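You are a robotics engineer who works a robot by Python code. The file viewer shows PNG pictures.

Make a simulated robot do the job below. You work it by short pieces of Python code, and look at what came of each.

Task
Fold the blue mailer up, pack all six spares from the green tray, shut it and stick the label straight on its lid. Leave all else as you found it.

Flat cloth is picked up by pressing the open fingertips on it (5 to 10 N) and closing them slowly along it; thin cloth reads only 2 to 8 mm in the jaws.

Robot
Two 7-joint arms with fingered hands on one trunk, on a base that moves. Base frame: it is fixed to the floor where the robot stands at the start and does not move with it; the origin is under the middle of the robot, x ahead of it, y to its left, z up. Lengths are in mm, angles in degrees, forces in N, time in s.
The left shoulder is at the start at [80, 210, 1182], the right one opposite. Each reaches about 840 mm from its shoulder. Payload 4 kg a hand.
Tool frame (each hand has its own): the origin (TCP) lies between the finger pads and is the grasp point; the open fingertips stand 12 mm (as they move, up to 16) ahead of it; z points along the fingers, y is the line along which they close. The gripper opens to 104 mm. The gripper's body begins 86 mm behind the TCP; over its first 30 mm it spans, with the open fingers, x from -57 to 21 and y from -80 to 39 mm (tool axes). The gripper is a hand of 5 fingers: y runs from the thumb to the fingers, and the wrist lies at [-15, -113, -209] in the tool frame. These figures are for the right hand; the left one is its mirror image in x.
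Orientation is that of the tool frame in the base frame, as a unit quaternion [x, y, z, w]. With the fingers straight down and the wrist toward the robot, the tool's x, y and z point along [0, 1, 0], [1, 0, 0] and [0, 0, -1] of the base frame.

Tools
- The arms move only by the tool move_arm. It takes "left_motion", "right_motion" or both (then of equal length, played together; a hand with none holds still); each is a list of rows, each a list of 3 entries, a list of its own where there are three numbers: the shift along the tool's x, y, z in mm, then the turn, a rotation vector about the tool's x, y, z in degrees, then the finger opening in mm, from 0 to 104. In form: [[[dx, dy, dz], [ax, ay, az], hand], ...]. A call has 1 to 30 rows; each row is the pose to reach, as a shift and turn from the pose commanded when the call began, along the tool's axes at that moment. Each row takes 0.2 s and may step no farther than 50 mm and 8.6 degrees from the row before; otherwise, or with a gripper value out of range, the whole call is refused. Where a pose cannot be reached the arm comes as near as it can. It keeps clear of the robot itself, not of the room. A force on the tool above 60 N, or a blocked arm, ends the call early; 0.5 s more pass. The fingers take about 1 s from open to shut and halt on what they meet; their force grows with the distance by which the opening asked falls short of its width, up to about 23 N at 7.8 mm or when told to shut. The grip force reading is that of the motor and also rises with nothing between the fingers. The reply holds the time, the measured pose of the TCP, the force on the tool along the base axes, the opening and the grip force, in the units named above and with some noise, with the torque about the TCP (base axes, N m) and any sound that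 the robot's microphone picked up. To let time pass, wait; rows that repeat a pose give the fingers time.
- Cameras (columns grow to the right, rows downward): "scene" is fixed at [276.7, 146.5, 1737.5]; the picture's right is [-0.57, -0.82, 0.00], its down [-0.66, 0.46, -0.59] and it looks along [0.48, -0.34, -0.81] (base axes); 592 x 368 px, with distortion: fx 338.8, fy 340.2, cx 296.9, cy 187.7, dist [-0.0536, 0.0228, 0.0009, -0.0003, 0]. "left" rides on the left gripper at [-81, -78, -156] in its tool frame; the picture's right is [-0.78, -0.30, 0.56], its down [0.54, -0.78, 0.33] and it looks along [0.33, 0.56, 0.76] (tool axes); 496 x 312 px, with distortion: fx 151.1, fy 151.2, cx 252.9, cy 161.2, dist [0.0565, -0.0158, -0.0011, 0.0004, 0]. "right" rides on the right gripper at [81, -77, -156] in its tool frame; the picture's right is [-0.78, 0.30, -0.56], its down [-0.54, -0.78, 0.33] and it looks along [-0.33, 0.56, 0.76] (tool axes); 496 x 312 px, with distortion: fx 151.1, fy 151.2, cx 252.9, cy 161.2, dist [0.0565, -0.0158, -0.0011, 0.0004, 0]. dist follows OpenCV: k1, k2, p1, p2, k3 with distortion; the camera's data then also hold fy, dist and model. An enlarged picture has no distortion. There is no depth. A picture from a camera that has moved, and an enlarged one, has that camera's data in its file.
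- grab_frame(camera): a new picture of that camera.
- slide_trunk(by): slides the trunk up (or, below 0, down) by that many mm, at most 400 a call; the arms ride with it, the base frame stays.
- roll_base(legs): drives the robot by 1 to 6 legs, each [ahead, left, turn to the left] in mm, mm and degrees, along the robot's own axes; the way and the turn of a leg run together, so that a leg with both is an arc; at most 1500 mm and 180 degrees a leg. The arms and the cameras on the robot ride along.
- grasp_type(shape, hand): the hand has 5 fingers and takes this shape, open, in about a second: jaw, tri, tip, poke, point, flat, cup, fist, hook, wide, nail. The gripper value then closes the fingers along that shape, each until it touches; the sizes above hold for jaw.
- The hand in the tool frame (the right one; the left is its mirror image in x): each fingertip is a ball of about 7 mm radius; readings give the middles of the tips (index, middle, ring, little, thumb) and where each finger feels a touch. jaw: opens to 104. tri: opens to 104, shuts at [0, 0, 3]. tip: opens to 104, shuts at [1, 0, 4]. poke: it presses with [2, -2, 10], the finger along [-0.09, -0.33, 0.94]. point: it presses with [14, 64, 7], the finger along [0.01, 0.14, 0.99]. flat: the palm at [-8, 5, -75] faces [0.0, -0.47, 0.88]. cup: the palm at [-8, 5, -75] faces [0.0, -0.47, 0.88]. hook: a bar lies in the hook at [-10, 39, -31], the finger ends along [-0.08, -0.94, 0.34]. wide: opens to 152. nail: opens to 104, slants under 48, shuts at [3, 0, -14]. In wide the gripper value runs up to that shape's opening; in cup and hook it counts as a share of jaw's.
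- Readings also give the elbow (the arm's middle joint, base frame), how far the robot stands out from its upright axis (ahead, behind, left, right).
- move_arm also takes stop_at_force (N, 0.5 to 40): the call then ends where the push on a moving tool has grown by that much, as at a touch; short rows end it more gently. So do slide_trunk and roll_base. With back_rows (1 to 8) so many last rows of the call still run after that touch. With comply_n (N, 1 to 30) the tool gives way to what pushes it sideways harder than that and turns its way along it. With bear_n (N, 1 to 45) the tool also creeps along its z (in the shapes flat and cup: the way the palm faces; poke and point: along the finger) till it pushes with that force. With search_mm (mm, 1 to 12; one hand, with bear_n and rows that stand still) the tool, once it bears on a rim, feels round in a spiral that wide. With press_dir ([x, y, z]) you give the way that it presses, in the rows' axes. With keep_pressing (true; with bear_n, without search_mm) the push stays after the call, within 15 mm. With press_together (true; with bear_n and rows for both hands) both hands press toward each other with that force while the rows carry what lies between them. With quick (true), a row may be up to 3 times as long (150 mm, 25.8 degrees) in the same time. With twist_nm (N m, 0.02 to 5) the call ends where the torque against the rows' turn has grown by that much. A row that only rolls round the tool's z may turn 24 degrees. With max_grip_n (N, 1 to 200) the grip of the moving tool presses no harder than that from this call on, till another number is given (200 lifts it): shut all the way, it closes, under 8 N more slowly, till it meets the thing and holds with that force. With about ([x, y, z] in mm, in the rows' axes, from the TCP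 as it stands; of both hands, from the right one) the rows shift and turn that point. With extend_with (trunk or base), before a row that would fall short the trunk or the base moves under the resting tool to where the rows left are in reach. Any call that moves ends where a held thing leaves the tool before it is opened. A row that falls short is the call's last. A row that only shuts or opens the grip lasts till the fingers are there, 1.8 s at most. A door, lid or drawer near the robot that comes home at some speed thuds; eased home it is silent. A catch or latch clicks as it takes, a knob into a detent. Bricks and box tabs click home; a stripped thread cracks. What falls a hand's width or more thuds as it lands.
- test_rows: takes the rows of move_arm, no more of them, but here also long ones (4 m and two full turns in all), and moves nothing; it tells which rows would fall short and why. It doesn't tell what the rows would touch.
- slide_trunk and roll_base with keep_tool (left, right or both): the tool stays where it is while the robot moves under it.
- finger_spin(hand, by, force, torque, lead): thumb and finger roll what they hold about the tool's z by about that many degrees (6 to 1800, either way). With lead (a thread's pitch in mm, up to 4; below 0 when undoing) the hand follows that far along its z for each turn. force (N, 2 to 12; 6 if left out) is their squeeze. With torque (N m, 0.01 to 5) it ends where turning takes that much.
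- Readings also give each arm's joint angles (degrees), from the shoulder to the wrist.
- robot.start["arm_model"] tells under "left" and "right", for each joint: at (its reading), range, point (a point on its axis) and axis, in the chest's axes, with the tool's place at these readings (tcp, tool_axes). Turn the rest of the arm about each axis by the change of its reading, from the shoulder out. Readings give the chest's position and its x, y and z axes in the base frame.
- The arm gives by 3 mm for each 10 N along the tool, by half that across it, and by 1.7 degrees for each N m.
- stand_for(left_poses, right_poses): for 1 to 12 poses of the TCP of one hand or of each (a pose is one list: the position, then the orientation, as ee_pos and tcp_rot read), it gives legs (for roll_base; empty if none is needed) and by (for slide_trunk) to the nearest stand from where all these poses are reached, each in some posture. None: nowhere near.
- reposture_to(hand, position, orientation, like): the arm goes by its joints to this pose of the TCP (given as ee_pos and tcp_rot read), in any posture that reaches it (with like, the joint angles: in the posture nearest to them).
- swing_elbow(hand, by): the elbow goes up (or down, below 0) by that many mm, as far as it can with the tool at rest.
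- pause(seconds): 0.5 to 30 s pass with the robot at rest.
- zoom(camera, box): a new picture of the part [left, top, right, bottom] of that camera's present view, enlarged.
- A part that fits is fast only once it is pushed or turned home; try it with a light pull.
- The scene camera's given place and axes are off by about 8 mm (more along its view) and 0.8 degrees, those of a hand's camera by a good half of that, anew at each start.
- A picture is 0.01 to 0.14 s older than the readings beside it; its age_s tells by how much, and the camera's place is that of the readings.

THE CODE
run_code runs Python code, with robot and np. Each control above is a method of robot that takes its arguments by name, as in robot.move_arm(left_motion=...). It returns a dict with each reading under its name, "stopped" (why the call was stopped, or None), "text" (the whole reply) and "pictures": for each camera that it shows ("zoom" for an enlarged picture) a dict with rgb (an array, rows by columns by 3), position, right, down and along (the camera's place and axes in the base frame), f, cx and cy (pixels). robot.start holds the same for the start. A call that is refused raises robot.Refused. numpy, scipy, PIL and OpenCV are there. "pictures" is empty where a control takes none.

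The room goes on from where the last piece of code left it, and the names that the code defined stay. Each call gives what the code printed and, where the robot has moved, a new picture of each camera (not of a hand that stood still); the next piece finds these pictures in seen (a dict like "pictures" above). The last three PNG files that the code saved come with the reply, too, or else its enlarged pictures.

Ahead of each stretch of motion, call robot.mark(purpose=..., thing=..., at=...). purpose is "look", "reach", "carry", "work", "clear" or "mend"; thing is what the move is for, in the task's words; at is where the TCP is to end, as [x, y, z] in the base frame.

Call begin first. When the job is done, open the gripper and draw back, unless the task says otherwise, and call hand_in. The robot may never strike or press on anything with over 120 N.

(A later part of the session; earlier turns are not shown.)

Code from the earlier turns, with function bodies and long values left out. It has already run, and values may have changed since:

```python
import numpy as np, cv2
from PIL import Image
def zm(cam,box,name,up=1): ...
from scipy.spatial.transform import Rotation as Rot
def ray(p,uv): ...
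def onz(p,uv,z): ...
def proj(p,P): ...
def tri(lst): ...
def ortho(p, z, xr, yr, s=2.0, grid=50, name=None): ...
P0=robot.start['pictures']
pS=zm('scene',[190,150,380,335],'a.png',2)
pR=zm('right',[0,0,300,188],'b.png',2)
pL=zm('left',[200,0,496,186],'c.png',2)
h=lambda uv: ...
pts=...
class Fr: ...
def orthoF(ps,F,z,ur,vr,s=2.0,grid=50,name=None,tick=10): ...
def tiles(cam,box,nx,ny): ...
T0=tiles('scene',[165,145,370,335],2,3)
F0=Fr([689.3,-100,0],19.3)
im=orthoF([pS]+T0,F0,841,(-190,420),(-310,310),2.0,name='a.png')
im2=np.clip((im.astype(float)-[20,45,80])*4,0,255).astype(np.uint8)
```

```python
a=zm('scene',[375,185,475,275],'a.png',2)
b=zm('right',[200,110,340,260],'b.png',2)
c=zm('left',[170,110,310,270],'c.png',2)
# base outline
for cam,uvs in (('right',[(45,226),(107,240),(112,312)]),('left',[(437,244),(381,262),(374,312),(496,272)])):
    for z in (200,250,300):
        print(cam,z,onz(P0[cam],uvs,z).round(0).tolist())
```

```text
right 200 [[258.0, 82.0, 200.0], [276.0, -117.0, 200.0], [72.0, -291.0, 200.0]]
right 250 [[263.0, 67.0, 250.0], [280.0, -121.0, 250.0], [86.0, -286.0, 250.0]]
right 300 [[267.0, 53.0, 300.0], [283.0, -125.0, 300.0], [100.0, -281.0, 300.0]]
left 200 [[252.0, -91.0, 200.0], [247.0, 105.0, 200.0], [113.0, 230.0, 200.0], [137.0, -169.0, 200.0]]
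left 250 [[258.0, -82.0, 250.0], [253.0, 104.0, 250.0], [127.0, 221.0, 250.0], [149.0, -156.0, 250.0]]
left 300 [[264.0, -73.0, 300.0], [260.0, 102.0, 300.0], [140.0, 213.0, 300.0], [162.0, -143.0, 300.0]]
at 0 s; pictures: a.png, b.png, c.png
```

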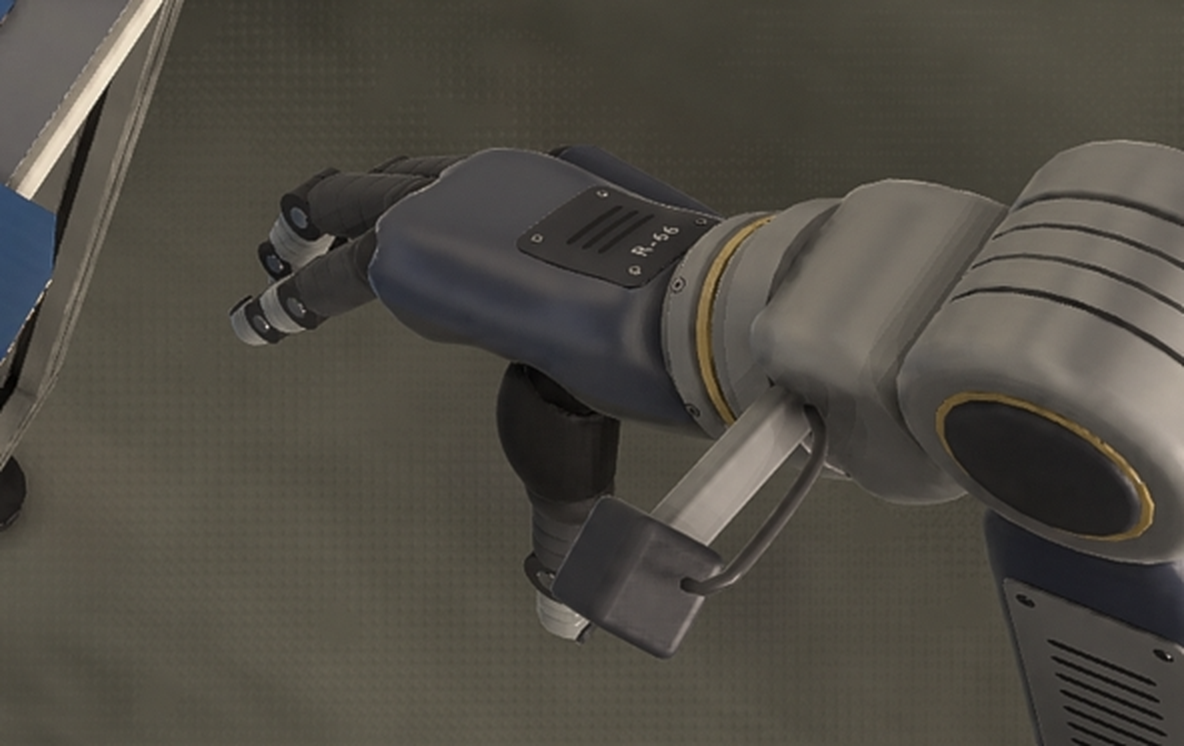

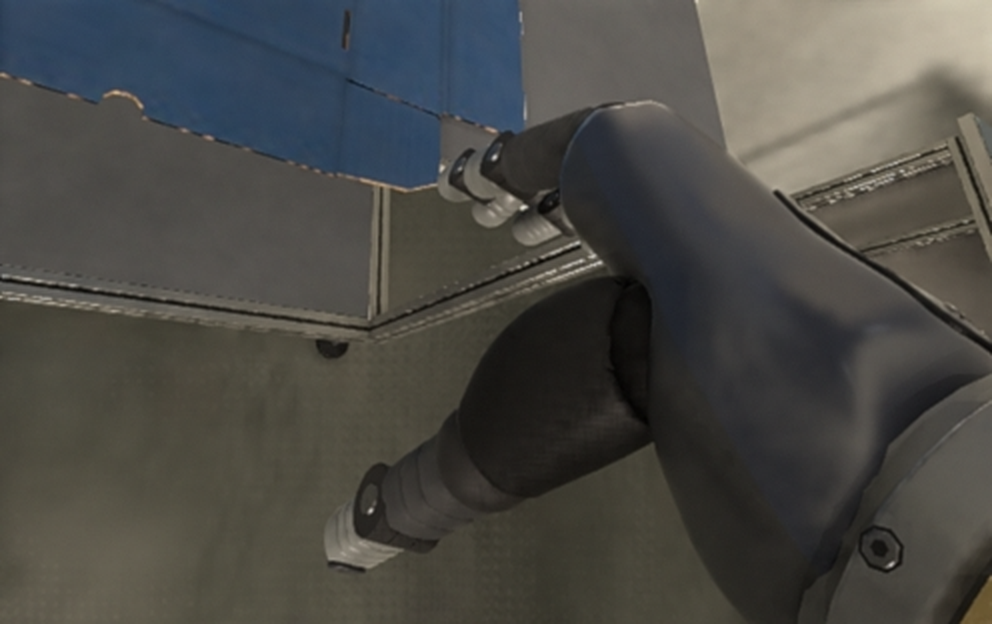

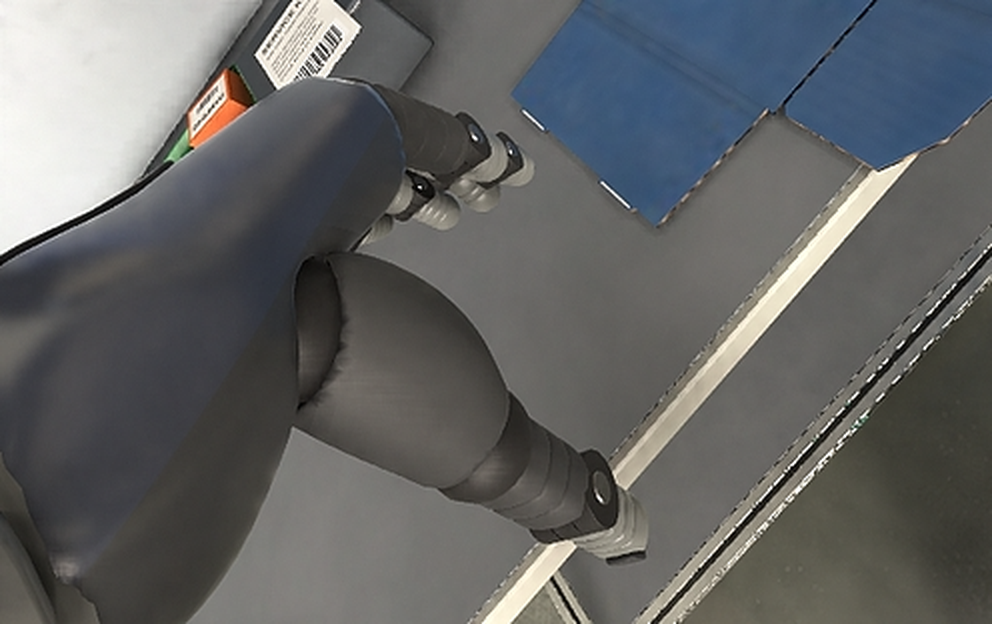

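```python
from scipy.optimize import least_squares
from scipy.spatial.transform import Slerp
AM=robot.start['arm_model']
def fk(hand,q):
    m=AM[hand]; R=np.eye(3); t=np.zeros(3); pts=[]
    for i in range(7):
        a=np.array(m['axis'][i]); a=a/np.linalg.norm(a); p=np.array(m['point'][i])
        pts.append(R@p+t)
        Ri=Rot.from_rotvec(a*np.radians(q[i]-m['at'][i])).as_matrix()
        t=R@(p-Ri@p)+t; R=R@Ri
    return R@np.array(m['tcp'])+t, R@np.array(m['tool_axes']).T, np.array(pts)
def ik(hand,p,R,q0=None,elb=None,wreg=0.02):
    m=AM[hand]; rg=np.array(m['range']); q0=np.array(m['at'] if q0 is None else q0,float)
    q0=np.clip(q0,rg[:,0]+0.6,rg[:,1]-0.6); mid=rg.mean(1); hw=(rg[:,1]-rg[:,0])/2
    def f(q):
        P,RR,pts=fk(hand,q)
        return np.r_[P-p,np.degrees(Rot.from_matrix(RR@R.T).as_rotvec())*3,wreg*(q-q0)*0.3,1.5*((q-mid)/hw)**5]
    s=least_squares(f,q0,bounds=(rg[:,0]+0.5,rg[:,1]-0.5),max_nfev=80)
    P,RR,pts=fk(hand,s.x)
    return s.x,np.linalg.norm(P-p),np.degrees(np.linalg.norm(Rot.from_matrix(RR@R.T).as_rotvec())),pts
RD=np.array([[0,1,0],[1,0,0],[0,0,-1.]]).T
def rx(a): return Rot.from_euler('x',a,degrees=True).as_matrix()
def ry(a): return Rot.from_euler('y',a,degrees=True).as_matrix()
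def rz(a): return Rot.from_euler('z',a,degrees=True).as_matrix()
def ori(yaw=0,pitch=0,roll=0,spin=0):
    # pitch>0: fingers swing toward the tool's +y (wrist goes down); roll about the heading; spin about the fingers
    return rz(yaw)@ry(-pitch)@rx(roll)@RD@rz(spin)
for hand in ('left','right'):
    P,R,pts=fk(hand,AM[hand]['at']); print(hand,pts.round(0).tolist(), ((pts-P)@R).round(0)[3:].tolist())
def chk(hand,pl,R,D,ch,q0=None,vo=0):
    p=np.array([pl[0]+D,pl[1]-vo,pl[2]+838-ch])
    best=None
    s=1 if hand=='left' else -1
    for q in ([q0] if q0 is not None else [AM[hand]['at'],[30,20,-60,90,60,-60,0],[30,20,-60,90,-60,60,0],[0,30,0,100,0,-40,0]]):
        r=ik(hand,p,R,q)
        rg=np.array(AM[hand]['range']); mg=np.minimum(r[0]-rg[:,0],rg[:,1]-r[0]).min()
        c=r[1]+3*r[2]-0.02*min(mg,25)
        if best is None or c<best[0]-0.05: best=(c,r,mg)
    c,r,mg=best
    return f"err {r[1]:.0f} {r[2]:.0f} mg {mg:.0f} q {r[0].round(0).astype(int).tolist()} elbow {(r[3][3]+[-D,vo,ch-838]).round(0).astype(int).tolist()}"
for D,ch in ((480,1250),(480,1330),(530,1280)):
    print('D',D,'chest',ch)
    for nm,hand,pl,R in [('hold','left',(-10,60,12),ori(-45)),('front','right',(-150,-90,-12),ori(30,55)),('side','right',(0,-280,0),ori(90)),('sidetop','right',(0,-130,160),ori(90)),('pinch','right',(0,-127,30),ori(90)),('lid','right',(200,-170,0),ori(70)),('lid2','right',(200,-150,60),ori(70,50)),('back','right',(80,-100,90),ori(60,50))]:
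        print('  ',nm,chk(hand,pl,R,D,ch))
```

```text
left [[77.0, 211.0, 70.0], [77.0, 211.0, 0.0], [120.0, 207.0, -79.0], [201.0, 202.0, -274.0], [229.0, 194.0, -180.0], [325.0, 174.0, -2.0], [368.0, 174.0, -57.0]] [[43.0, -239.0, 63.0], [36.0, -211.0, -31.0], [15.0, -114.0, -209.0], [15.0, -71.0, -153.0]]
right [[77.0, -209.0, 70.0], [77.0, -209.0, 0.0], [118.0, -260.0, -62.0], [196.0, -378.0, -218.0], [222.0, -343.0, -130.0], [311.0, -292.0, 46.0], [353.0, -292.0, -10.0]] [[-100.0, -229.0, 55.0], [-66.0, -203.0, -33.0], [-15.0, -114.0, -209.0], [-15.0, -71.0, -153.0]]
D 480 chest 1250
   hold err 0 0 mg 40 q [-3, 13, -9, 94, 22, -75, -32] elbow [-355, 211, 115]
   front err 0 0 mg 28 q [55, -38, -8, 89, 95, -79, -130] elbow [-521, -47, 188]
   side err 0 0 mg 29 q [55, 52, -71, 60, 85, -86, -93] elbow [-285, -410, 222]
   sidetop err 0 0 mg 30 q [44, 65, -70, 83, 93, -85, -56] elbow [-220, -409, 281]
   pinch err 0 0 mg 34 q [42, 46, -68, 75, 76, -81, -70] elbow [-257, -363, 199]
   lid err 7 3 mg 1 q [7, 69, -17, 3, 56, -65, -91] elbow [-132, -250, 288]
   lid2 err 14 6 mg 1 q [16, 60, 11, 3, 78, -80, -118] elbow [-161, -277, 246]
   back err 0 0 mg 45 q [28, 22, -20, 67, 95, -70, -91] elbow [-320, -261, 128]
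D 480 chest 1330
   hold err 0 0 mg 54 q [-5, 9, -7, 82, 23, -61, -39] elbow [-373, 210, 193]
   front err 0 0 mg 30 q [59, -28, -9, 66, 96, -83, -142] elbow [-487, -75, 237]
   side err 0 0 mg 32 q [47, 44, -59, 46, 74, -83, -105] elbow [-279, -366, 268]
   sidetop err 0 0 mg 32 q [43, 53, -70, 79, 83, -83, -64] elbow [-243, -385, 308]
   pinch err 0 0 mg 37 q [36, 37, -59, 63, 68, -78, -81] elbow [-274, -325, 246]
   lid err 20 8 mg 1 q [7, 61, -11, 3, 53, -54, -97] elbow [-150, -242, 332]
   lid2 err 30 13 mg 1 q [15, 54, 16, 3, 74, -73, -125] elbow [-177, -266, 301]
   back err 0 0 mg 45 q [26, 24, -20, 49, 102, -70, -108] elbow [-311, -262, 211]
D 530 chest 1280
   hold err 0 0 mg 46 q [-4, 20, -7, 79, 24, -69, -37] elbow [-367, 207, 154]
   front err 0 0 mg 36 q [62, -30, -18, 78, 94, -75, -132] elbow [-536, -66, 191]
   side err 0 0 mg 29 q [39, 53, -56, 38, 79, -86, -103] elbow [-281, -368, 253]
   sidetop err 0 0 mg 30 q [35, 64, -65, 68, 90, -85, -64] elbow [-246, -377, 302]
   pinch err 0 0 mg 35 q [29, 47, -55, 56, 74, -80, -79] elbow [-273, -327, 232]
   lid err 31 12 mg 1 q [6, 67, -8, 3, 49, -53, -94] elbow [-186, -239, 306]
   lid2 err 35 15 mg 1 q [14, 60, 18, 3, 72, -69, -120] elbow [-208, -263, 275]
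   back err 0 0 mg 44 q [20, 32, -14, 46, 99, -69, -101] elbow [-318, -263, 179]
at 0 s; pictures: none, as the robot has not moved
```

```python
X,res=tri([(pL,h((822,292))),(pR,h((812,618)))]); print('shelf corner',X,res,F0.l(X))
print('table edge L cam',F0.l(onz(pL,[h((352,622)),h((445,513))],840)).round(0))
for D,ch in ((455,1180),(455,1240)):
    print('D',D,'chest',ch)
    for nm,hand,pl,R in [('hold','left',(10,60,12),ori(-30)),('front','right',(-135,-85,8),ori(30,45)),('front2','right',(-135,-85,8),ori(15,45)),('side','right',(0,-280,0),ori(90)),('sidetop','right',(0,-130,160),ori(90)),('pinch','right',(0,-127,30),ori(90)),('lidfar','right',(290,-160,0),ori(-19)),('lidside','right',(260,-170,0),ori(-60)),('lidnotch','right',(195,-155,0),ori(50)),('lidtop','right',(20,-160,210),ori(0,10))]:
        print('  ',nm,chk(hand,pl,R,D,ch))
```

```text
shelf corner [ 813.  -635.2  131.2] [23.1 23.1] [ -60.14312527 -546.00689967  131.2       ]
table edge L cam [[-148.  282.  840.]
 [-145.  205.  840.]]
D 455 chest 1180
   hold err 0 0 mg 30 q [-4, 16, -13, 106, 11, -85, -10] elbow [-313, 210, 48]
   front err 0 0 mg 16 q [38, -50, -7, 119, 87, -60, -110] elbow [-571, -63, 164]
   front2 err 0 0 mg 15 q [-11, -51, -11, 118, 15, 15, -23] elbow [-619, -259, 170]
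   side err 0 0 mg 28 q [64, 60, -79, 74, 95, -87, -83] elbow [-280, -449, 189]
   sidetop err 0 0 mg 29 q [46, 75, -69, 90, 102, -86, -48] elbow [-192, -431, 258]
   pinch err 0 0 mg 32 q [48, 55, -73, 87, 85, -83, -58] elbow [-228, -401, 165]
   lidfar err 0 0 mg 24 q [2, 67, -47, 26, 18, -57, 44] elbow [-106, -235, 215]
   lidside err 0 0 mg 4 q [-10, 75, -55, 6, 16, -72, 85] elbow [-92, -174, 255]
   lidnotch err 0 0 mg 46 q [20, 55, -39, 49, 57, -69, -45] elbow [-158, -304, 160]
   lidtop err 0 0 mg 25 q [52, 87, -75, 122, 52, -86, 66] elbow [-206, -456, 322]
D 455 chest 1240
   hold err 0 0 mg 42 q [-7, 10, -9, 100, 10, -73, -13] elbow [-345, 210, 103]
   front err 0 0 mg 20 q [47, -46, -8, 106, 87, -67, -119] elbow [-536, -44, 208]
   front2 err 0 0 mg 20 q [-10, -46, -10, 105, 8, 23, -14] elbow [-604, -253, 209]
   side err 0 0 mg 29 q [62, 52, -76, 68, 87, -86, -90] elbow [-284, -423, 213]
   sidetop err 0 0 mg 31 q [47, 66, -72, 90, 94, -84, -52] elbow [-208, -422, 274]
   pinch err 0 0 mg 34 q [47, 46, -72, 82, 77, -81, -66] elbow [-248, -377, 189]
   lidfar err 0 0 mg 10 q [-2, 67, -49, 12, 20, -45, 44] elbow [-107, -213, 272]
   lidside err 6 2 mg 1 q [-12, 70, -55, 3, 15, -64, 89] elbow [-101, -169, 292]
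   lidnotch err 0 0 mg 39 q [17, 52, -36, 41, 56, -62, -52] elbow [-165, -288, 205]
   lidtop err 0 0 mg 24 q [52, 68, -79, 123, 34, -88, 59] elbow [-222, -439, 286]
at 0 s; pictures: none, as the robot has not moved
```

```python
ST={'r':robot.start}
VIEWS=[]
def upd(r):
    ST['r']=r
    return r
def meas(hand):
    r=ST['r']; return np.array(r[hand+'_ee_pos'],float), Rot.from_quat(r[hand+'_tcp_rot']).as_matrix()
OPEN={'left':104,'right':104}
def cmdpose(hand):
    p,R=meas(hand); f=np.array(ST['r'][hand+'_force'],float)
    if np.linalg.norm(f)>2.0:
        fl=R.T@f; p=p-R@(fl*[0.15,0.15,0.3])
    return p,R
B=Fr([689.3,-100,838],19.3)
def here(hand):
    p,R=cmdpose(hand); return B.l(p),B.R.T@R,OPEN[hand]
def dense(start,wps,n=24):
    P=[start[0]];Q=[Rot.from_matrix(start[1])];O=[start[2]]
    a=start
    for w in wps:
        b=(np.array(w[0],float), a[1] if w[1] is None else w[1], a[2] if w[2] is None else w[2])
        sl=Slerp([0,1],Rot.from_matrix([a[1],b[1]]))
        for t in np.linspace(0,1,n+1)[1:]:
            P.append(a[0]+(b[0]-a[0])*t);Q.append(sl(t));O.append(a[2]+(b[2]-a[2])*t)
        a=b
    return np.array(P),Rot.concatenate(Q),np.array(O,float)
def cost(d,wps,step,astep,n=24):
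    P,Q,O=d
    st=np.repeat([w[3] if len(w)>3 else step for w in wps],n)
    c=np.maximum(np.linalg.norm(np.diff(P,axis=0),axis=1)/st,np.degrees((Q[:-1].inv()*Q[1:]).magnitude())/astep)
    c=np.maximum(c,np.abs(np.diff(O))/22)
    return np.r_[0,np.cumsum(c+1e-7)]
def sample(d,c,N):
    P,Q,O=d; s=np.linspace(0,c[-1],N+1)[1:]; s[-1]=c[-1]
    return np.c_[[np.interp(s,c,P[:,i]) for i in range(3)]].T, Slerp(c,Q)(s), np.interp(s,c,O)
def plan(left=None,right=None,step=35,astep=7.5,nmin=1):
    D={};N=nmin
    for hand,w in (('left',left),('right',right)):
        if w is None: continue
        d=dense(here(hand),w); c=cost(d,w,step,astep); D[hand]=(d,c); N=max(N,int(np.ceil(c[-1]-1e-3)))
    return {hand:sample(d,c,N) for hand,(d,c) in D.items()},N
def torows(hand,S,i0,i1):
    p0,R0,_=here(hand); P,Q,O=S
    return [[(R0.T@(P[i]-p0)).round(2).tolist(),np.degrees(Rot.from_matrix(R0.T@Q[i].as_matrix()).as_rotvec()).round(2).tolist(),round(float(O[i]),1)] for i in range(i0,i1)]
def show(r=None,hands=('left','right')):
    r=r or ST['r']
    s=f"t={r['time_s']} stopped={r['stopped']}"
    for hd in hands:
        if hd+'_ee_pos' not in r: continue
        p=B.l(r[hd+'_ee_pos']); f=np.array(r[hd+'_force'])@B.R
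        s+=f"\n {hd}: p={p.round(1).tolist()} F={f.round(1).tolist()} gap={r[hd+'_finger_gap']} grip={r[hd+'_grip_force']} q={np.round(r[hd+'_joint angles']).astype(int).tolist()} elb={B.l(r[hd+'_elbow']).round(0).tolist()}"
    known=('time_s','left_ee_pos','left_tcp_rot','left_force:','left_moment','left_finger_gap','left_grip_force','left_shape','left_fingertips','left_joint','left_elbow','right_ee_pos','right_tcp_rot','right_force:','right_moment','right_finger_gap','right_grip_force','right_shape','right_fingertips','right_joint','right_elbow','trunk travel','robot x','stands out','chest')
    for l in r['text'].split('\n'):
        if l.strip() and not l.startswith(known): s+='\n  | '+l
    print(s)
def go(left=None,right=None,step=35,astep=7.5,hold=0,test=False,quiet=False,nmin=1,**kw):
    S,N=plan(left,right,step,astep,nmin)
    if test:
        idx=np.unique(np.linspace(0,N-1,min(N,30)).round().astype(int))
        a={hd+'_motion':[torows(hd,S[hd],i,i+1)[0] for i in idx] for hd in S}
        print(N,'rows:',robot.test_rows(**a)['text']); return S
    nch=int(np.ceil((N+hold)/30)); cuts=np.linspace(0,N,nch+1).round().astype(int)
    for k in range(nch):
        a={hd+'_motion':torows(hd,S[hd],cuts[k],cuts[k+1]) for hd in S}
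        if k==nch-1:
            for key in a: a[key]+= [a[key][-1]]*hold
        r=upd(robot.move_arm(**a,**kw))
        for hd in S: OPEN[hd]=float(S[hd][2][cuts[k+1]-1])
        if r['stopped']: break
    if not quiet: show(r)
    return r
def mark(purpose,thing,at): robot.mark(purpose=purpose,thing=thing,at=[round(float(x),1) for x in B.w(at)])
def arcleg(tx,ty,th):
    x,y,hd=ST['r']['robot x, y, heading']
    d=rz(-hd)[:2,:2]@np.array([tx-x,ty-y]); dth=th-hd; a=np.radians(dth)
    k=1 if abs(a)<1e-6 else (a/2)/np.sin(a/2)
    v=k*rz(-dth/2)[:2,:2]@d
    return [round(float(v[0]),1),round(float(v[1]),1),round(float(dth),2)]
tgt=B.w([-455,2,0]); leg=arcleg(tgt[0],tgt[1],19.3); print(tgt,leg)
mark('reach','blue mailer',[-11,159,181])
r=upd(robot.roll_base(legs=[leg])); show(); print(r['robot x, y, heading'])
r=upd(robot.slide_trunk(by=50)); show(); print(r['text'])
```

```text
[ 259.20953824 -248.49644678  838.        ] [215.6, -289.6, 19.5]
t=2.8 stopped=None
 left: p=[-14.7, 161.9, 131.0] F=[0.2, 0.6, -0.4] gap=103.7 grip=0.0 q=[-5, 28, -4, 123, -4, -114, 6] elb=[-256.0, 207.0, 67.0]
 right: p=[-25.3, -274.4, 178.1] F=[1.2, -1.1, 0.1] gap=103.6 grip=0.1 q=[52, 46, -36, 123, 39, -115, 16] elb=[-257.0, -377.0, 125.0]
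[258.4, -250.2, 19.4]
t=4.0 stopped=None
 left: p=[-13.7, 161.7, 181.2] F=[-0.0, 0.5, 0.3] gap=103.7 grip=0.0 q=[-5, 28, -4, 123, -4, -114, 6] elb=[-256.0, 209.0, 118.0]
 right: p=[-26.3, -273.9, 227.5] F=[0.9, 0.2, -0.9] gap=103.6 grip=0.1 q=[51, 46, -36, 123, 39, -115, 16] elb=[-260.0, -374.0, 174.0]
time_s: 4.0
left_ee_pos: [622.9, 48.1, 1019.2]
left_tcp_rot: [0.577, 0.816, 0.001, -0.002]
left_force: [-0.2, 0.5, 0.3]
left_moment: [0.01, -0.02, 0.01]
left_finger_gap: 103.7
left_grip_force: 0.0
left_shape: jaw
left_fingertips: [[-5.2, 57.6, 3.2], [11.4, 58.9, 4.3], [28.2, 60.4, 0.0], [42.7, 57.4, -19.0], [0.1, -58.6, 2.3]]
left_joint angles: [-4.6, 28.0, -4.5, 122.9, -3.8, -114.2, 6.5]
left_elbow: [379.0, 12.4, 955.6]
right_ee_pos: [755.0, -367.2, 1065.5]
right_tcp_rot: [0.577, 0.817, 0.0, -0.001]
right_force: [0.8, 0.5, -0.9]
right_moment: [0.01, -0.01, -0.01]
right_finger_gap: 103.6
right_grip_force: 0.1
right_shape: jaw
right_fingertips: [[5.9, 58.3, 3.4], [-11.4, 58.9, 3.8], [-28.4, 59.3, -0.3], [-43.1, 56.6, -19.5], [0.0, -59.2, 1.9]]
right_joint angles: [51.4, 46.2, -36.1, 122.6, 38.8, -115.1, 15.8]
right_elbow: [567.3, -538.6, 1012.2]
trunk travel left (down, up): [-607.0, 233.0]
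robot x, y, heading: [258.5, -250.3, 19.4]
stands out: [521.0, 270.0, 279.0, 448.0]
chest position: [258.2, -248.2, 1232.4]
chest axes: [[0.9426, 0.3339, -0.0022], [-0.3339, 0.9426, 0.0006], [0.0023, 0.0002, 1.0]]
at 4 s; pictures: scene, right, left
```

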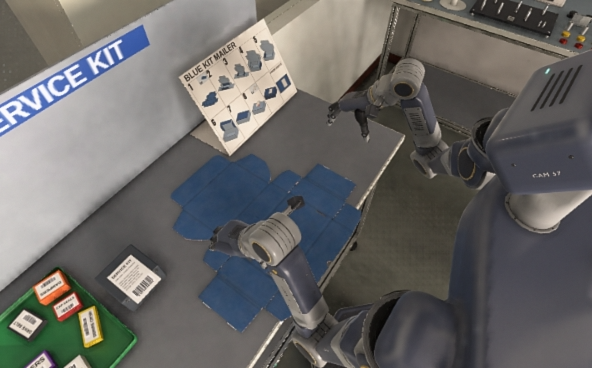

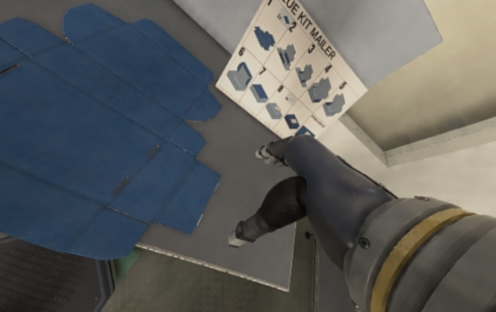

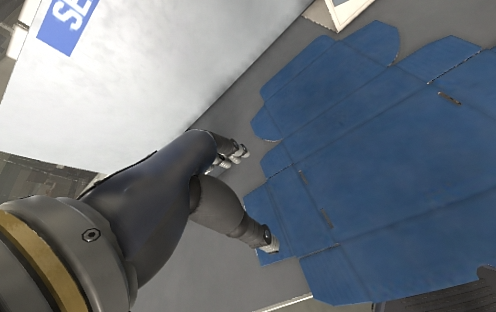

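```python
def blue(im):
    f=im.astype(np.float32); return (f[...,2]-f[...,0])/(f.sum(-1)+20)
REF=orthoF([pS]+T0,F0,841,(-190,420),(-310,310),2.0,grid=0)
px2uv=lambda c,r:(420-r/2,310-c/2)
FE=[(44,686),(204,676),(208,560),(364,525),(248,380),(248,257),(385,205),(403,68),(838,68),(852,207),(989,262),(989,380),(872,527),(1027,562),(1028,680),(1188,690),(1187,997),(1027,1008),(1024,1124),(616,1145),(207,1122),(205,1006),(371,753),(371,929),(863,755),(863,930),(362,672),(362,1011),(872,675),(872,1013)]
FEuv=np.array([px2uv(*f) for f in FE])
def match(p,F=F0,z=841,half=36,srch=44,thr=0.8):
    im=orthoF(p,F,z,(-190,420),(-310,310),2.0,grid=0)
    pad=lambda a:np.pad(a,100,mode='edge')
    A=pad(cv2.GaussianBlur(blue(REF),(0,0),1.2)); Bb=pad(cv2.GaussianBlur(blue(im),(0,0),1.0)); val=np.pad((im.sum(-1)>0),100)
    out=[]
    for i,(c,r) in enumerate(FE):
        hf=half if i<22 else (44 if i<26 else 24)
        if i>=26: continue
        c+=100;r+=100
        t=A[r-hf:r+hf+1,c-hf:c+hf+1]; s=Bb[r-hf-srch:r+hf+srch+1,c-hf-srch:c+hf+srch+1]
        if s.shape!=(2*(hf+srch)+1,)*2: continue
        m=cv2.matchTemplate(s,t,cv2.TM_CCOEFF_NORMED); _,mx,_,(x,y)=cv2.minMaxLoc(m)
        cc,rr=c+x-srch,r+y-srch
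        if mx<(thr+0.12 if i<22 else thr-0.08) or min(x,y)<1 or max(x,y)>2*srch-1 or val[rr-hf//2:rr+hf//2,cc-hf//2:cc+hf//2].mean()<1: continue
        u,v=px2uv(cc-100,rr-100); out.append((i,F.w([u,v,z]),mx))
    return out,im
def addview(cam,ps,rd,F=F0):
    o,im=match(ps,F); p=ps[0] if isinstance(ps,list) else ps
    Rc=np.c_[p['right'],p['down'],p['along']]
    obs=[(i,(W-p['position'])@Rc) for i,W,m in o]
    VIEWS.append(dict(cam=cam,pos=np.array(p['position']),R=Rc,obs=[(i,c[:2]/c[2]) for i,c in obs]))
    print(cam,len(o),[(i,(F.l(W)[:2]-FEuv[i]).round(0).tolist()) for i,W,m in o]); return im
VIEWS.clear()
addview('scene',[pS]+T0,None)
addview('left',[P0['left'],pL],None); addview('right',[P0['right'],pR],None)
TL=[seen['left']]+tiles('left',[230,20,496,312],2,2); TR=[seen['right']]+tiles('right',[0,0,240,270],2,2)
i1=addview('left',TL,None); i2=addview('right',TR,None)
Image.fromarray(np.hstack([i1,i2])[::2,::2]).save('a.png')
```

```text
scene 26 [(0, [0.0, 0.0]), (1, [-0.0, 0.0]), (2, [0.0, 0.0]), (3, [0.0, 0.0]), (4, [0.0, 0.0]), (5, [0.0, 0.0]), (6, [0.0, 0.0]), (7, [0.0, 0.0]), (8, [0.0, -0.0]), (9, [0.0, -0.0]), (10, [0.0, -0.0]), (11, [0.0, -0.0]), (12, [0.0, -0.0]), (13, [-0.0, -0.0]), (14, [0.0, -0.0]), (15, [0.0, -0.0]), (16, [0.0, -0.0]), (17, [-0.0, -0.0]), (18, [-0.0, -0.0]), (19, [-0.0, 0.0]), (20, [-0.0, 0.0]), (21, [-0.0, 0.0]), (22, [-0.0, 0.0]), (23, [-0.0, 0.0]), (24, [0.0, -0.0]), (25, [-0.0, -0.0])]
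left 15 [(0, [-1.0, -0.0]), (1, [-1.0, -3.0]), (2, [0.0, -3.0]), (3, [1.0, -7.0]), (4, [3.0, -5.0]), (5, [3.0, -5.0]), (6, [2.0, -6.0]), (7, [4.0, -7.0]), (8, [3.0, -12.0]), (9, [1.0, -12.0]), (19, [-9.0, -12.0]), (20, [-8.0, -3.0]), (21, [-6.0, -3.0]), (22, [-2.0, -6.0]), (23, [-5.0, -6.0])]
right 20 [(1, [-6.0, 1.0]), (2, [-4.0, 1.0]), (6, [-3.0, 2.0]), (8, [4.0, 0.0]), (9, [0.0, -0.0]), (10, [2.0, -2.0]), (11, [4.0, -2.0]), (13, [-0.0, -3.0]), (14, [-1.0, -3.0]), (15, [-0.0, -5.0]), (16, [-0.0, -4.0]), (17, [-3.0, -4.0]), (18, [-1.0, -3.0]), (19, [-4.0, -1.0]), (20, [-6.0, -0.0]), (21, [-6.0, -0.0]), (22, [-4.0, 1.0]), (23, [-4.0, 0.0]), (24, [-1.0, -2.0]), (25, [-2.0, -3.0])]
left 22 [(0, [-8.0, 9.0]), (1, [-8.0, 6.0]), (2, [-7.0, 6.0]), (3, [-6.0, 4.0]), (4, [-4.0, 5.0]), (5, [-4.0, 5.0]), (6, [-4.0, 2.0]), (7, [-2.0, 2.0]), (8, [-2.0, -5.0]), (9, [-3.0, -5.0]), (10, [-4.0, -7.0]), (11, [-5.0, -8.0]), (12, [-6.0, -6.0]), (13, [-7.0, -9.0]), (14, [-9.0, -9.0]), (19, [-17.0, -2.0]), (20, [-16.0, 8.0]), (21, [-14.0, 7.0]), (22, [-8.0, 4.0]), (23, [-11.0, 4.0]), (24, [-10.0, -6.0]), (25, [-12.0, -7.0])]
right 20 [(2, [-8.0, 2.0]), (3, [-8.0, 2.0]), (4, [-10.0, 3.0]), (5, [-8.0, 3.0]), (6, [-8.0, 3.0]), (7, [-7.0, 4.0]), (8, [-5.0, 3.0]), (9, [-5.0, 2.0]), (10, [-5.0, 1.0]), (11, [-3.0, 1.0]), (12, [-5.0, 1.0]), (13, [-5.0, 1.0]), (14, [-5.0, 0.0]), (15, [-5.0, -1.0]), (16, [-6.0, -1.0]), (17, [-7.0, -1.0]), (18, [-7.0, -1.0]), (22, [-8.0, 2.0]), (24, [-5.0, 1.0]), (25, [-6.0, 1.0])]
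at 4 s; pictures: a.png
```

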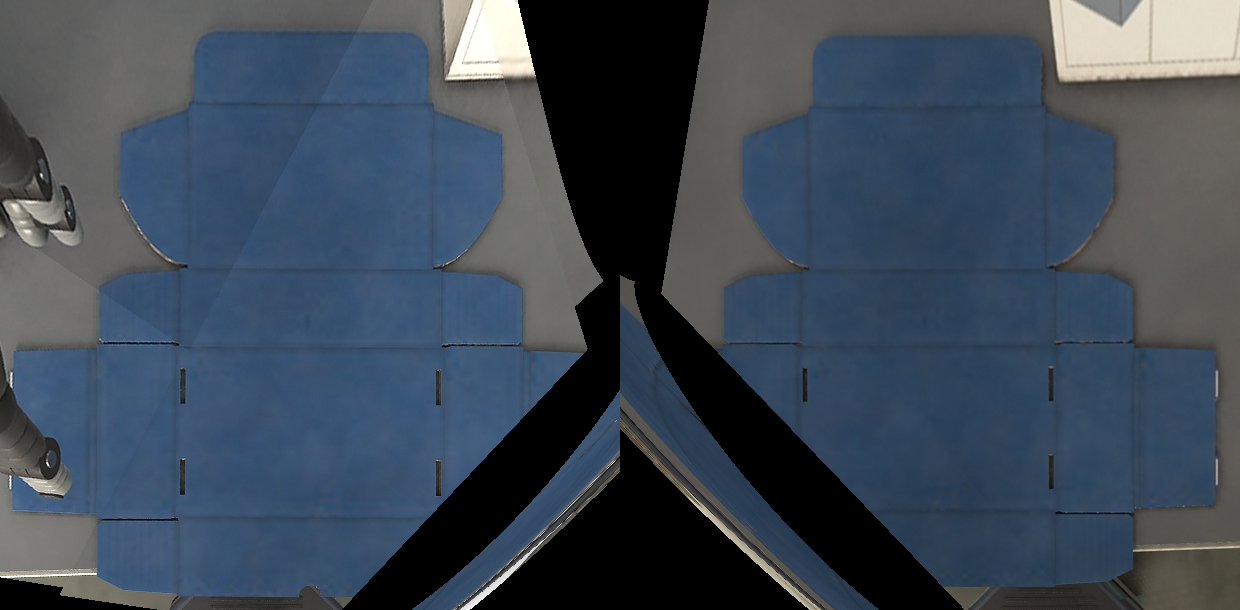

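```python
CAL={c:np.zeros(6) for c in ('scene','left','right')}
def corr(pos,Rc,x):
    return pos+Rc@x[:3], Rc@Rot.from_rotvec(np.radians(x[3:])).as_matrix()
def BA(zprior=None):
    n=26; W0=F0.w(np.c_[FEuv[:n],np.zeros(n)])[:,:2]
    def res(x,det=False):
        cal={'scene':x[0:6],'left':x[6:12],'right':x[12:18]}; z=x[18]; W=np.c_[x[19:19+2*n].reshape(n,2),np.full(n,z)]
        out=[];dd=[]
        for k,V in enumerate(VIEWS):
            pv=x[19+2*n+6*k:19+2*n+6*k+6]
            pos,Rc=corr(V['pos'],V['R'],cal[V['cam']]+pv)
            idx=[i for i,_ in V['obs']]; o=np.array([c for _,c in V['obs']])
            c=(W[idx]-pos)@Rc; d=np.c_[o,np.ones(len(o))]; d/=np.linalg.norm(d,axis=1,keepdims=True)
            e=np.cross(c,d); dd.append(np.linalg.norm(e,axis=1).mean().round(2))
            out.append(e.ravel()/(0.4 if V['cam']=='scene' else 0.8))
            out.append(pv/([1e-3]*6 if V['cam']=='scene' else [0.4]*3+[0.12]*3))
        out+= [cal['scene']/[6,6,9,.6,.6,.6],cal['left']/[3,3,4,.4,.4,.4],cal['right']/[3,3,4,.4,.4,.4]]
        if zprior: out.append([(z-zprior[0])/zprior[1]])
        return dd if det else np.concatenate(out)
    x0=np.r_[np.zeros(18),841,W0.ravel(),np.zeros(6*len(VIEWS))]
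    s=least_squares(res,x0,loss='soft_l1',f_scale=2)
    x=s.x; cov=np.linalg.inv(s.jac.T@s.jac); sd=np.sqrt(np.diag(cov))
    for i,c in enumerate(('scene','left','right')): CAL[c]=x[6*i:6*i+6]; print(c,CAL[c].round(2),sd[6*i:6*i+6].round(2))
    print('z',x[18].round(1),sd[18].round(1),'resid',res(x,True),'xy sd',sd[19+44:19+46].round(1))
    return np.c_[x[19:19+2*n].reshape(n,2),np.full(n,x[18])]
Wf=BA()
def fitB(Wf):
    sl=Wf[22:26]; c=sl.mean(0); 
    pairs=[(0,15),(2,13),(4,11),(5,10),(20,18),(21,17),(22,24),(23,25)]
    d=sum(Wf[a]-Wf[b] for a,b in pairs); ang=np.degrees(np.arctan2(-d[0],d[1]))
    return c,ang
c,ang=fitB(Wf); print(c,ang); print(Fr(c,ang).l(Wf)[:,:2].round(1).tolist())
def cal(p,cam):
    q=dict(p); pos,Rc=corr(np.array(p['position']),np.c_[p['right'],p['down'],p['along']],CAL[cam])
    q['position']=pos; q['right'],q['down'],q['along']=Rc.T; return q
```

```text
scene [ 1.82  5.57 -2.95  0.25  0.27 -0.29] [3.03 2.95 3.62 0.13 0.18 0.16]
left [ 2.27  0.76  4.37  0.23 -0.23 -0.4 ] [2.28 1.88 2.76 0.14 0.15 0.17]
right [ 1.95 -1.52 -5.96 -0.13 -0.2   0.12] [2.44 2.41 3.08 0.15 0.13 0.16]
z 851.9 3.1 resid [np.float64(0.11), np.float64(0.33), np.float64(0.53), np.float64(0.37), np.float64(0.41)] xy sd [2.  1.9]
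[ 677.55184198 -100.78416542  851.8580082 ] 19.39460358009101
[[75.9, 283.7], [81.1, 204.6], [138.3, 202.7], [155.8, 125.6], [226.9, 183.0], [287.5, 183.0], [313.4, 115.3], [381.0, 106.4], [382.3, -109.0], [313.6, -116.2], [286.8, -184.3], [228.8, -184.4], [155.8, -126.4], [138.7, -203.5], [80.4, -204.1], [75.5, -283.8], [-76.4, -283.2], [-82.2, -203.8], [-139.3, -202.3], [-150.1, 0.5], [-138.9, 203.1], [-81.8, 204.1], [43.5, 122.1], [-43.3, 122.0], [43.1, -122.0], [-43.3, -122.1]]
at 4 s; pictures: none, as the robot has not moved
```

```python
B=Fr([677.6,-100.8,849],19.4)
mark('reach','blue mailer',B.l(ST['r']['right_ee_pos']))
r=upd(robot.grasp_type(shape='nail',hand='right')); show(); print(r['right_fingertips'])
a=zm('scene',[315,75,400,150],'a.png',2)
b=zm('right',[200,110,340,260],'b.png',2)
```

```text
t=4.9 stopped=None
 left: p=[-2.3, 158.7, 170.6] F=[-0.4, -0.7, -0.4] gap=103.7 grip=0.0 q=[-5, 28, -4, 123, -4, -114, 6] elb=[-246.0, 201.0, 109.0]
 right: p=[-15.7, -277.0, 216.9] F=[-0.2, 0.5, -0.3] gap=97.8 grip=0.2 q=[51, 46, -36, 123, 39, -115, 16] elb=[-248.0, -376.0, 166.0]
[[-0.2, 58.7, 2.2], [-9.0, -2.9, -42.5], [-24.9, -7.8, -50.8], [-36.2, -9.1, -55.9], [0.0, -59.2, 1.9]]
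at 6 s; pictures: scene, right, a.png, b.png
```

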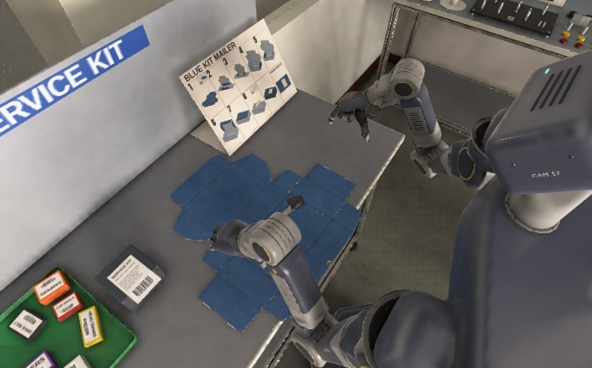

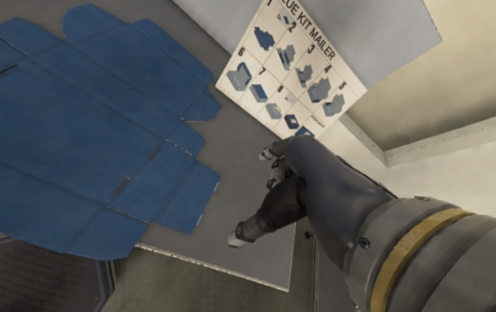

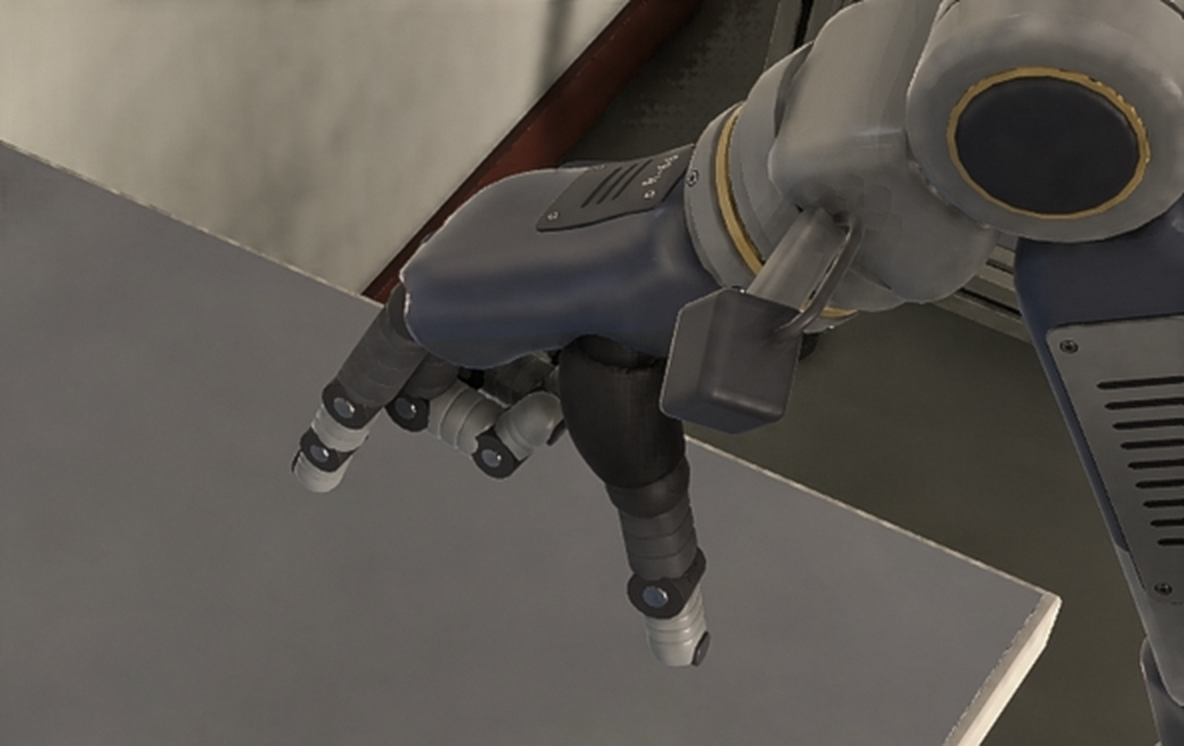

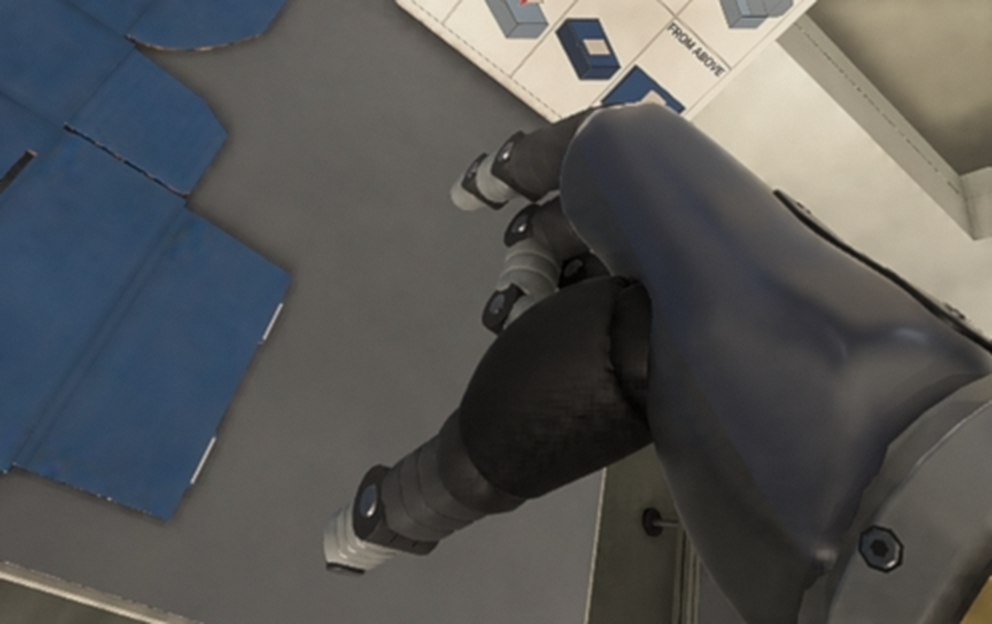

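```python
mark('reach','blue mailer',[22,60,12])
L=[([10,90,90],ori(-10),40),([22,60,32],ori(-15),14)]
Rr=[([-120,-190,130],ori(15,15),60),([-195,-100,45],ori(22,35),36)]
go(L,Rr,test=True)
r=go(L,Rr)
print(r['right_fingertips'],r['left_fingertips'])
TLa=[r['pictures']['left']] if 'left' in r['pictures'] else None
r=go([([22,60,-8],None,None)],step=5,stop_at_force=5)
print(r['left_fingertips'])
```

```text
9 rows: right hand would fall short: row 4, 5, 6, 7, 8, 9 (row 4: the arm would meet the robot's body; short by 23.0 mm and 3.0 degrees; another posture of the arm reaches the last pose; with extend_with the robot looks for a place from which the rows are in reach)
left fingertips at the last pose, as now bent (base frame): [[735.0, -39.0, 878.0], [735.0, -22.0, 877.0], [734.0, -4.0, 881.0], [730.0, 10.0, 900.0], [618.0, -42.0, 879.0]]
right fingertips at the last pose, as now bent (base frame): [[561.0, -228.0, 927.0], [508.0, -287.0, 931.0], [513.0, -303.0, 936.0], [517.0, -315.0, 940.0], [489.0, -292.0, 859.0]]
t=8.0 stopped=None
 left: p=[4.9, 110.9, 111.8] F=[0.2, 0.2, -0.4] gap=57.6 grip=0.0 q=[-8, 19, -8, 118, -3, -100, 8] elb=[-290.0, 201.0, 91.0]
 right: p=[-89.2, -215.5, 158.2] F=[0.0, 0.6, -0.3] gap=68.8 grip=0.1 q=[85, 5, -66, 144, 25, -101, -12] elb=[-382.0, -227.0, 81.0]
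  | right hand out of reach, approached as far as the arm can: row 4 (row 4: the arm would meet the robot's body; short by 24.0 mm and 3.0 degrees)
  | left joints allow a turn about the tool's z of: [220.0, -200.0]
  | right joints allow a turn about the tool's z of: [0.0, -240.0]
[[0.0, 37.9, -0.1], [-9.6, -4.4, -47.7], [-24.8, -6.8, -55.6], [-36.2, -8.9, -61.9], [1.2, -38.8, 0.7]] [[-5.9, 36.7, 3.5], [10.9, 36.2, 3.8], [27.1, 37.4, -0.2], [42.0, 39.1, -11.9], [0.6, -37.0, 2.8]]
t=13.4 stopped=stopped in row 24 (left hand): the force on the tool changed by as much as was asked; the commanded pose now lies on the row's line, as far along as the tool got
 left: p=[19.4, 68.9, 15.7] F=[0.5, -1.3, 2.4] gap=14.2 grip=0.0 q=[-13, 10, -11, 105, -8, -79, 16] elb=[-333.0, 209.0, 84.0]
 right: p=[-89.3, -215.6, 158.1] F=[0.7, -1.3, 0.2] gap=66.6 grip=0.0 q=[85, 5, -66, 144, 25, -101, -12] elb=[-382.0, -227.0, 81.0]
  | left_touch: [[-9.9, 15.3, 11.5], -, -, -, [-2.6, -17.4, 12.1]]
  | left joints allow a turn about the tool's z of: [210.0, -180.0]
  | stopped in row 24 (left hand): the force on the tool changed by as much as was asked; the commanded pose now lies on the row's line, as far along as the tool got
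[[-5.3, 14.4, 4.2], [10.6, 14.4, 4.1], [27.3, 15.2, -0.5], [42.2, 16.7, -12.3], [-0.1, -15.0, 3.2]]
at 13 s; pictures: scene, right, left
```

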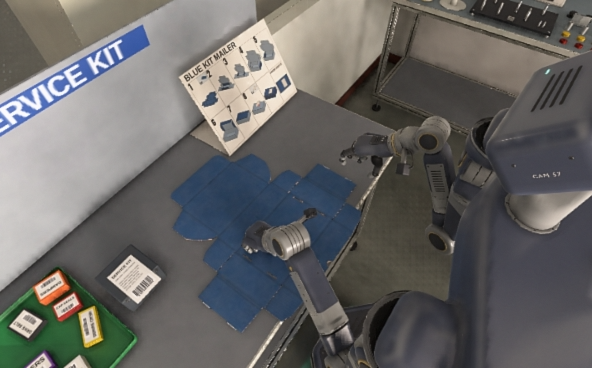

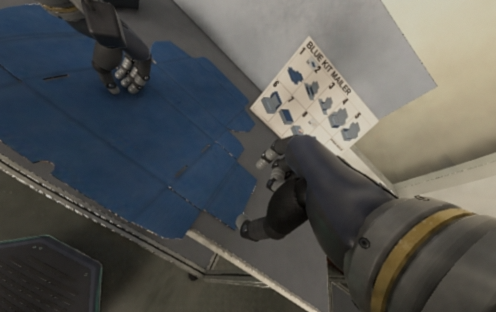

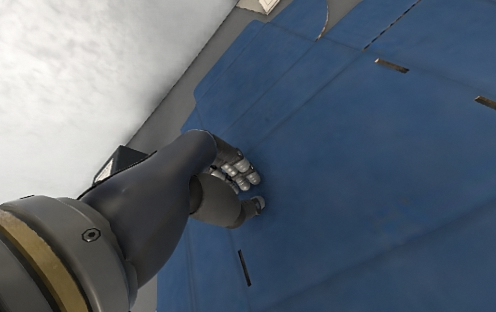

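```python
def test(left=None,right=None,step=35,astep=7.5,nmin=1):
    S,N=plan(left,right,step,astep,nmin)
    idx=np.unique(np.linspace(0,N-1,min(N,30)).round().astype(int))
    a={hd+'_motion':[torows(hd,S[hd],i,i+1)[0] for i in idx] for hd in S}
    t=robot.test_rows(**a)['text']
    t='\n'.join(l for l in t.split('\n') if 'fingertips at' not in l)
    return ('fall short' not in t), f'{N} rows: '+t
_go=go
def go(left=None,right=None,step=35,astep=7.5,force=False,**kw):
    ok,t=test(left,right,step,astep,kw.get('nmin',1))
    if not ok and not force: raise RuntimeError(t)
    return _go(left,right,step,astep,**kw)
for yaw,pit,v in ((40,20,-100),(55,20,-100),(55,10,-100),(40,10,-90),(60,30,-100),(70,20,-100),(30,15,-60)):
    print(yaw,pit,v,test(right=[([-120,v-40,90],ori(yaw,pit),40),([-165,v,20],ori(yaw,pit),36)]))
TL2=[seen['left']]+tiles('left',[230,0,496,312],2,2); TR2=[seen['right']]+tiles('right',[0,0,270,250],2,2)
i1=addview('left',TL2,None); i2=addview('right',TR2,None)
```

```text
40 20 -100 (True, '7 rows: every row is in reach')
55 20 -100 (True, '9 rows: every row is in reach')
55 10 -100 (True, '9 rows: every row is in reach')
40 10 -90 (True, '7 rows: every row is in reach')
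60 30 -100 (True, '10 rows: every row is in reach')
70 20 -100 (True, '11 rows: every row is in reach')
30 15 -60 (False, "7 rows: right hand would fall short: row 1, 2, 3, 4, 5, 6, 7 (row 1: the arm would meet the robot's body; short by 33.0 mm and 5.0 degrees; another posture of the arm reaches the last pose; with extend_with the robot looks for a place from which the rows are in reach)")
left 8 [(5, [10.0, 17.0]), (6, [11.0, 11.0]), (7, [14.0, 11.0]), (8, [13.0, -4.0]), (9, [10.0, -5.0]), (12, [2.0, -6.0]), (23, [-13.0, 15.0]), (24, [-5.0, -8.0])]
right 20 [(2, [-12.0, 3.0]), (4, [-0.0, 8.0]), (5, [2.0, 8.0]), (6, [2.0, 7.0]), (7, [5.0, 8.0]), (8, [7.0, 3.0]), (9, [5.0, 3.0]), (10, [5.0, 2.0]), (11, [6.0, 2.0]), (12, [2.0, 3.0]), (13, [1.0, 1.0]), (14, [0.0, 1.0]), (15, [-0.0, -1.0]), (16, [-4.0, 1.0]), (17, [-3.0, -0.0]), (18, [-3.0, 0.0]), (19, [-4.0, 3.0]), (23, [-3.0, 5.0]), (24, [-0.0, 3.0]), (25, [-2.0, 2.0])]
at 13 s; pictures: scene, 052_zoom.png, 053_zoom.png, 054_zoom.png
```

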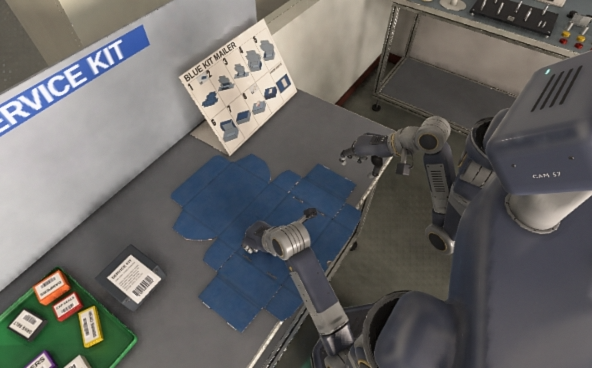

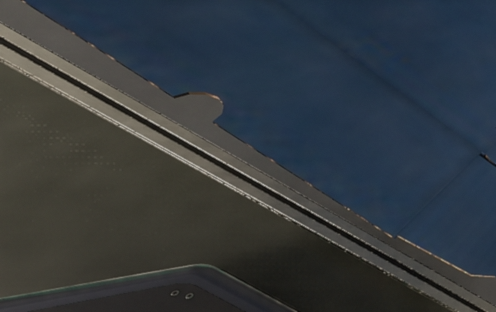

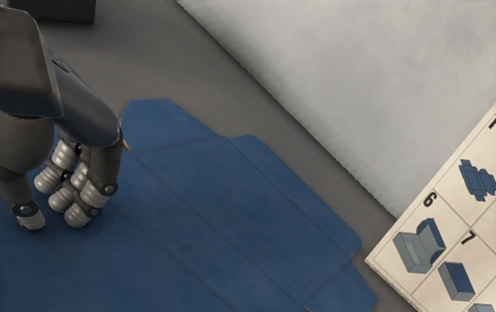

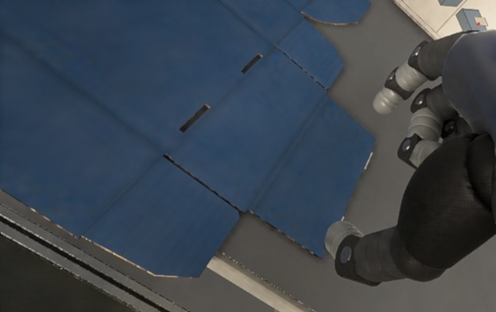

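```python
Wf=BA((852.6,0.6)); c,ang=fitB(Wf); print(c,ang); print(Fr(c,ang).l(Wf)[:,:2].round(1).tolist())
B=Fr([c[0],c[1],849.6],ang)
orthoF([cal(p,'scene') for p in [pS]+T0],B,3,(-190,420),(-310,310),2.0,name='a.png')
orthoF([cal(p,'right') for p in TR2],B,1.5,(-190,0),(-310,50),3.0,grid=20,name='b.png'); 
```

```text
scene [ 0.53  6.35 -1.17  0.24  0.42 -0.22] [2.59 2.49 2.61 0.12 0.14 0.13]
left [ 2.26  1.05  4.3   0.32 -0.12 -0.26] [1.21 1.49 1.49 0.12 0.12 0.14]
right [ 1.68 -1.21 -6.37 -0.26 -0.3   0.17] [1.82 1.61 1.63 0.12 0.12 0.13]
z 852.6 0.6 resid [np.float64(0.14), np.float64(0.34), np.float64(0.54), np.float64(0.37), np.float64(0.47), np.float64(0.37), np.float64(0.83)] xy sd [1.6 1.4]
[ 675.87114669 -101.10743264  852.55391283] 19.26388491667523
[[75.7, 282.8], [80.8, 204.0], [137.5, 202.1], [155.2, 125.2], [226.1, 182.4], [286.4, 182.4], [312.2, 114.8], [379.4, 106.1], [380.7, -108.7], [312.3, -115.7], [285.6, -183.7], [228.1, -183.8], [155.2, -125.8], [138.1, -202.9], [80.1, -203.5], [75.2, -283.0], [-76.3, -282.2], [-82.0, -203.5], [-138.8, -201.9], [-149.6, 0.5], [-138.4, 202.5], [-81.5, 203.5], [43.3, 121.7], [-43.1, 121.7], [42.9, -121.6], [-43.1, -121.8]]
at 13 s; pictures: a.png, b.png
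```

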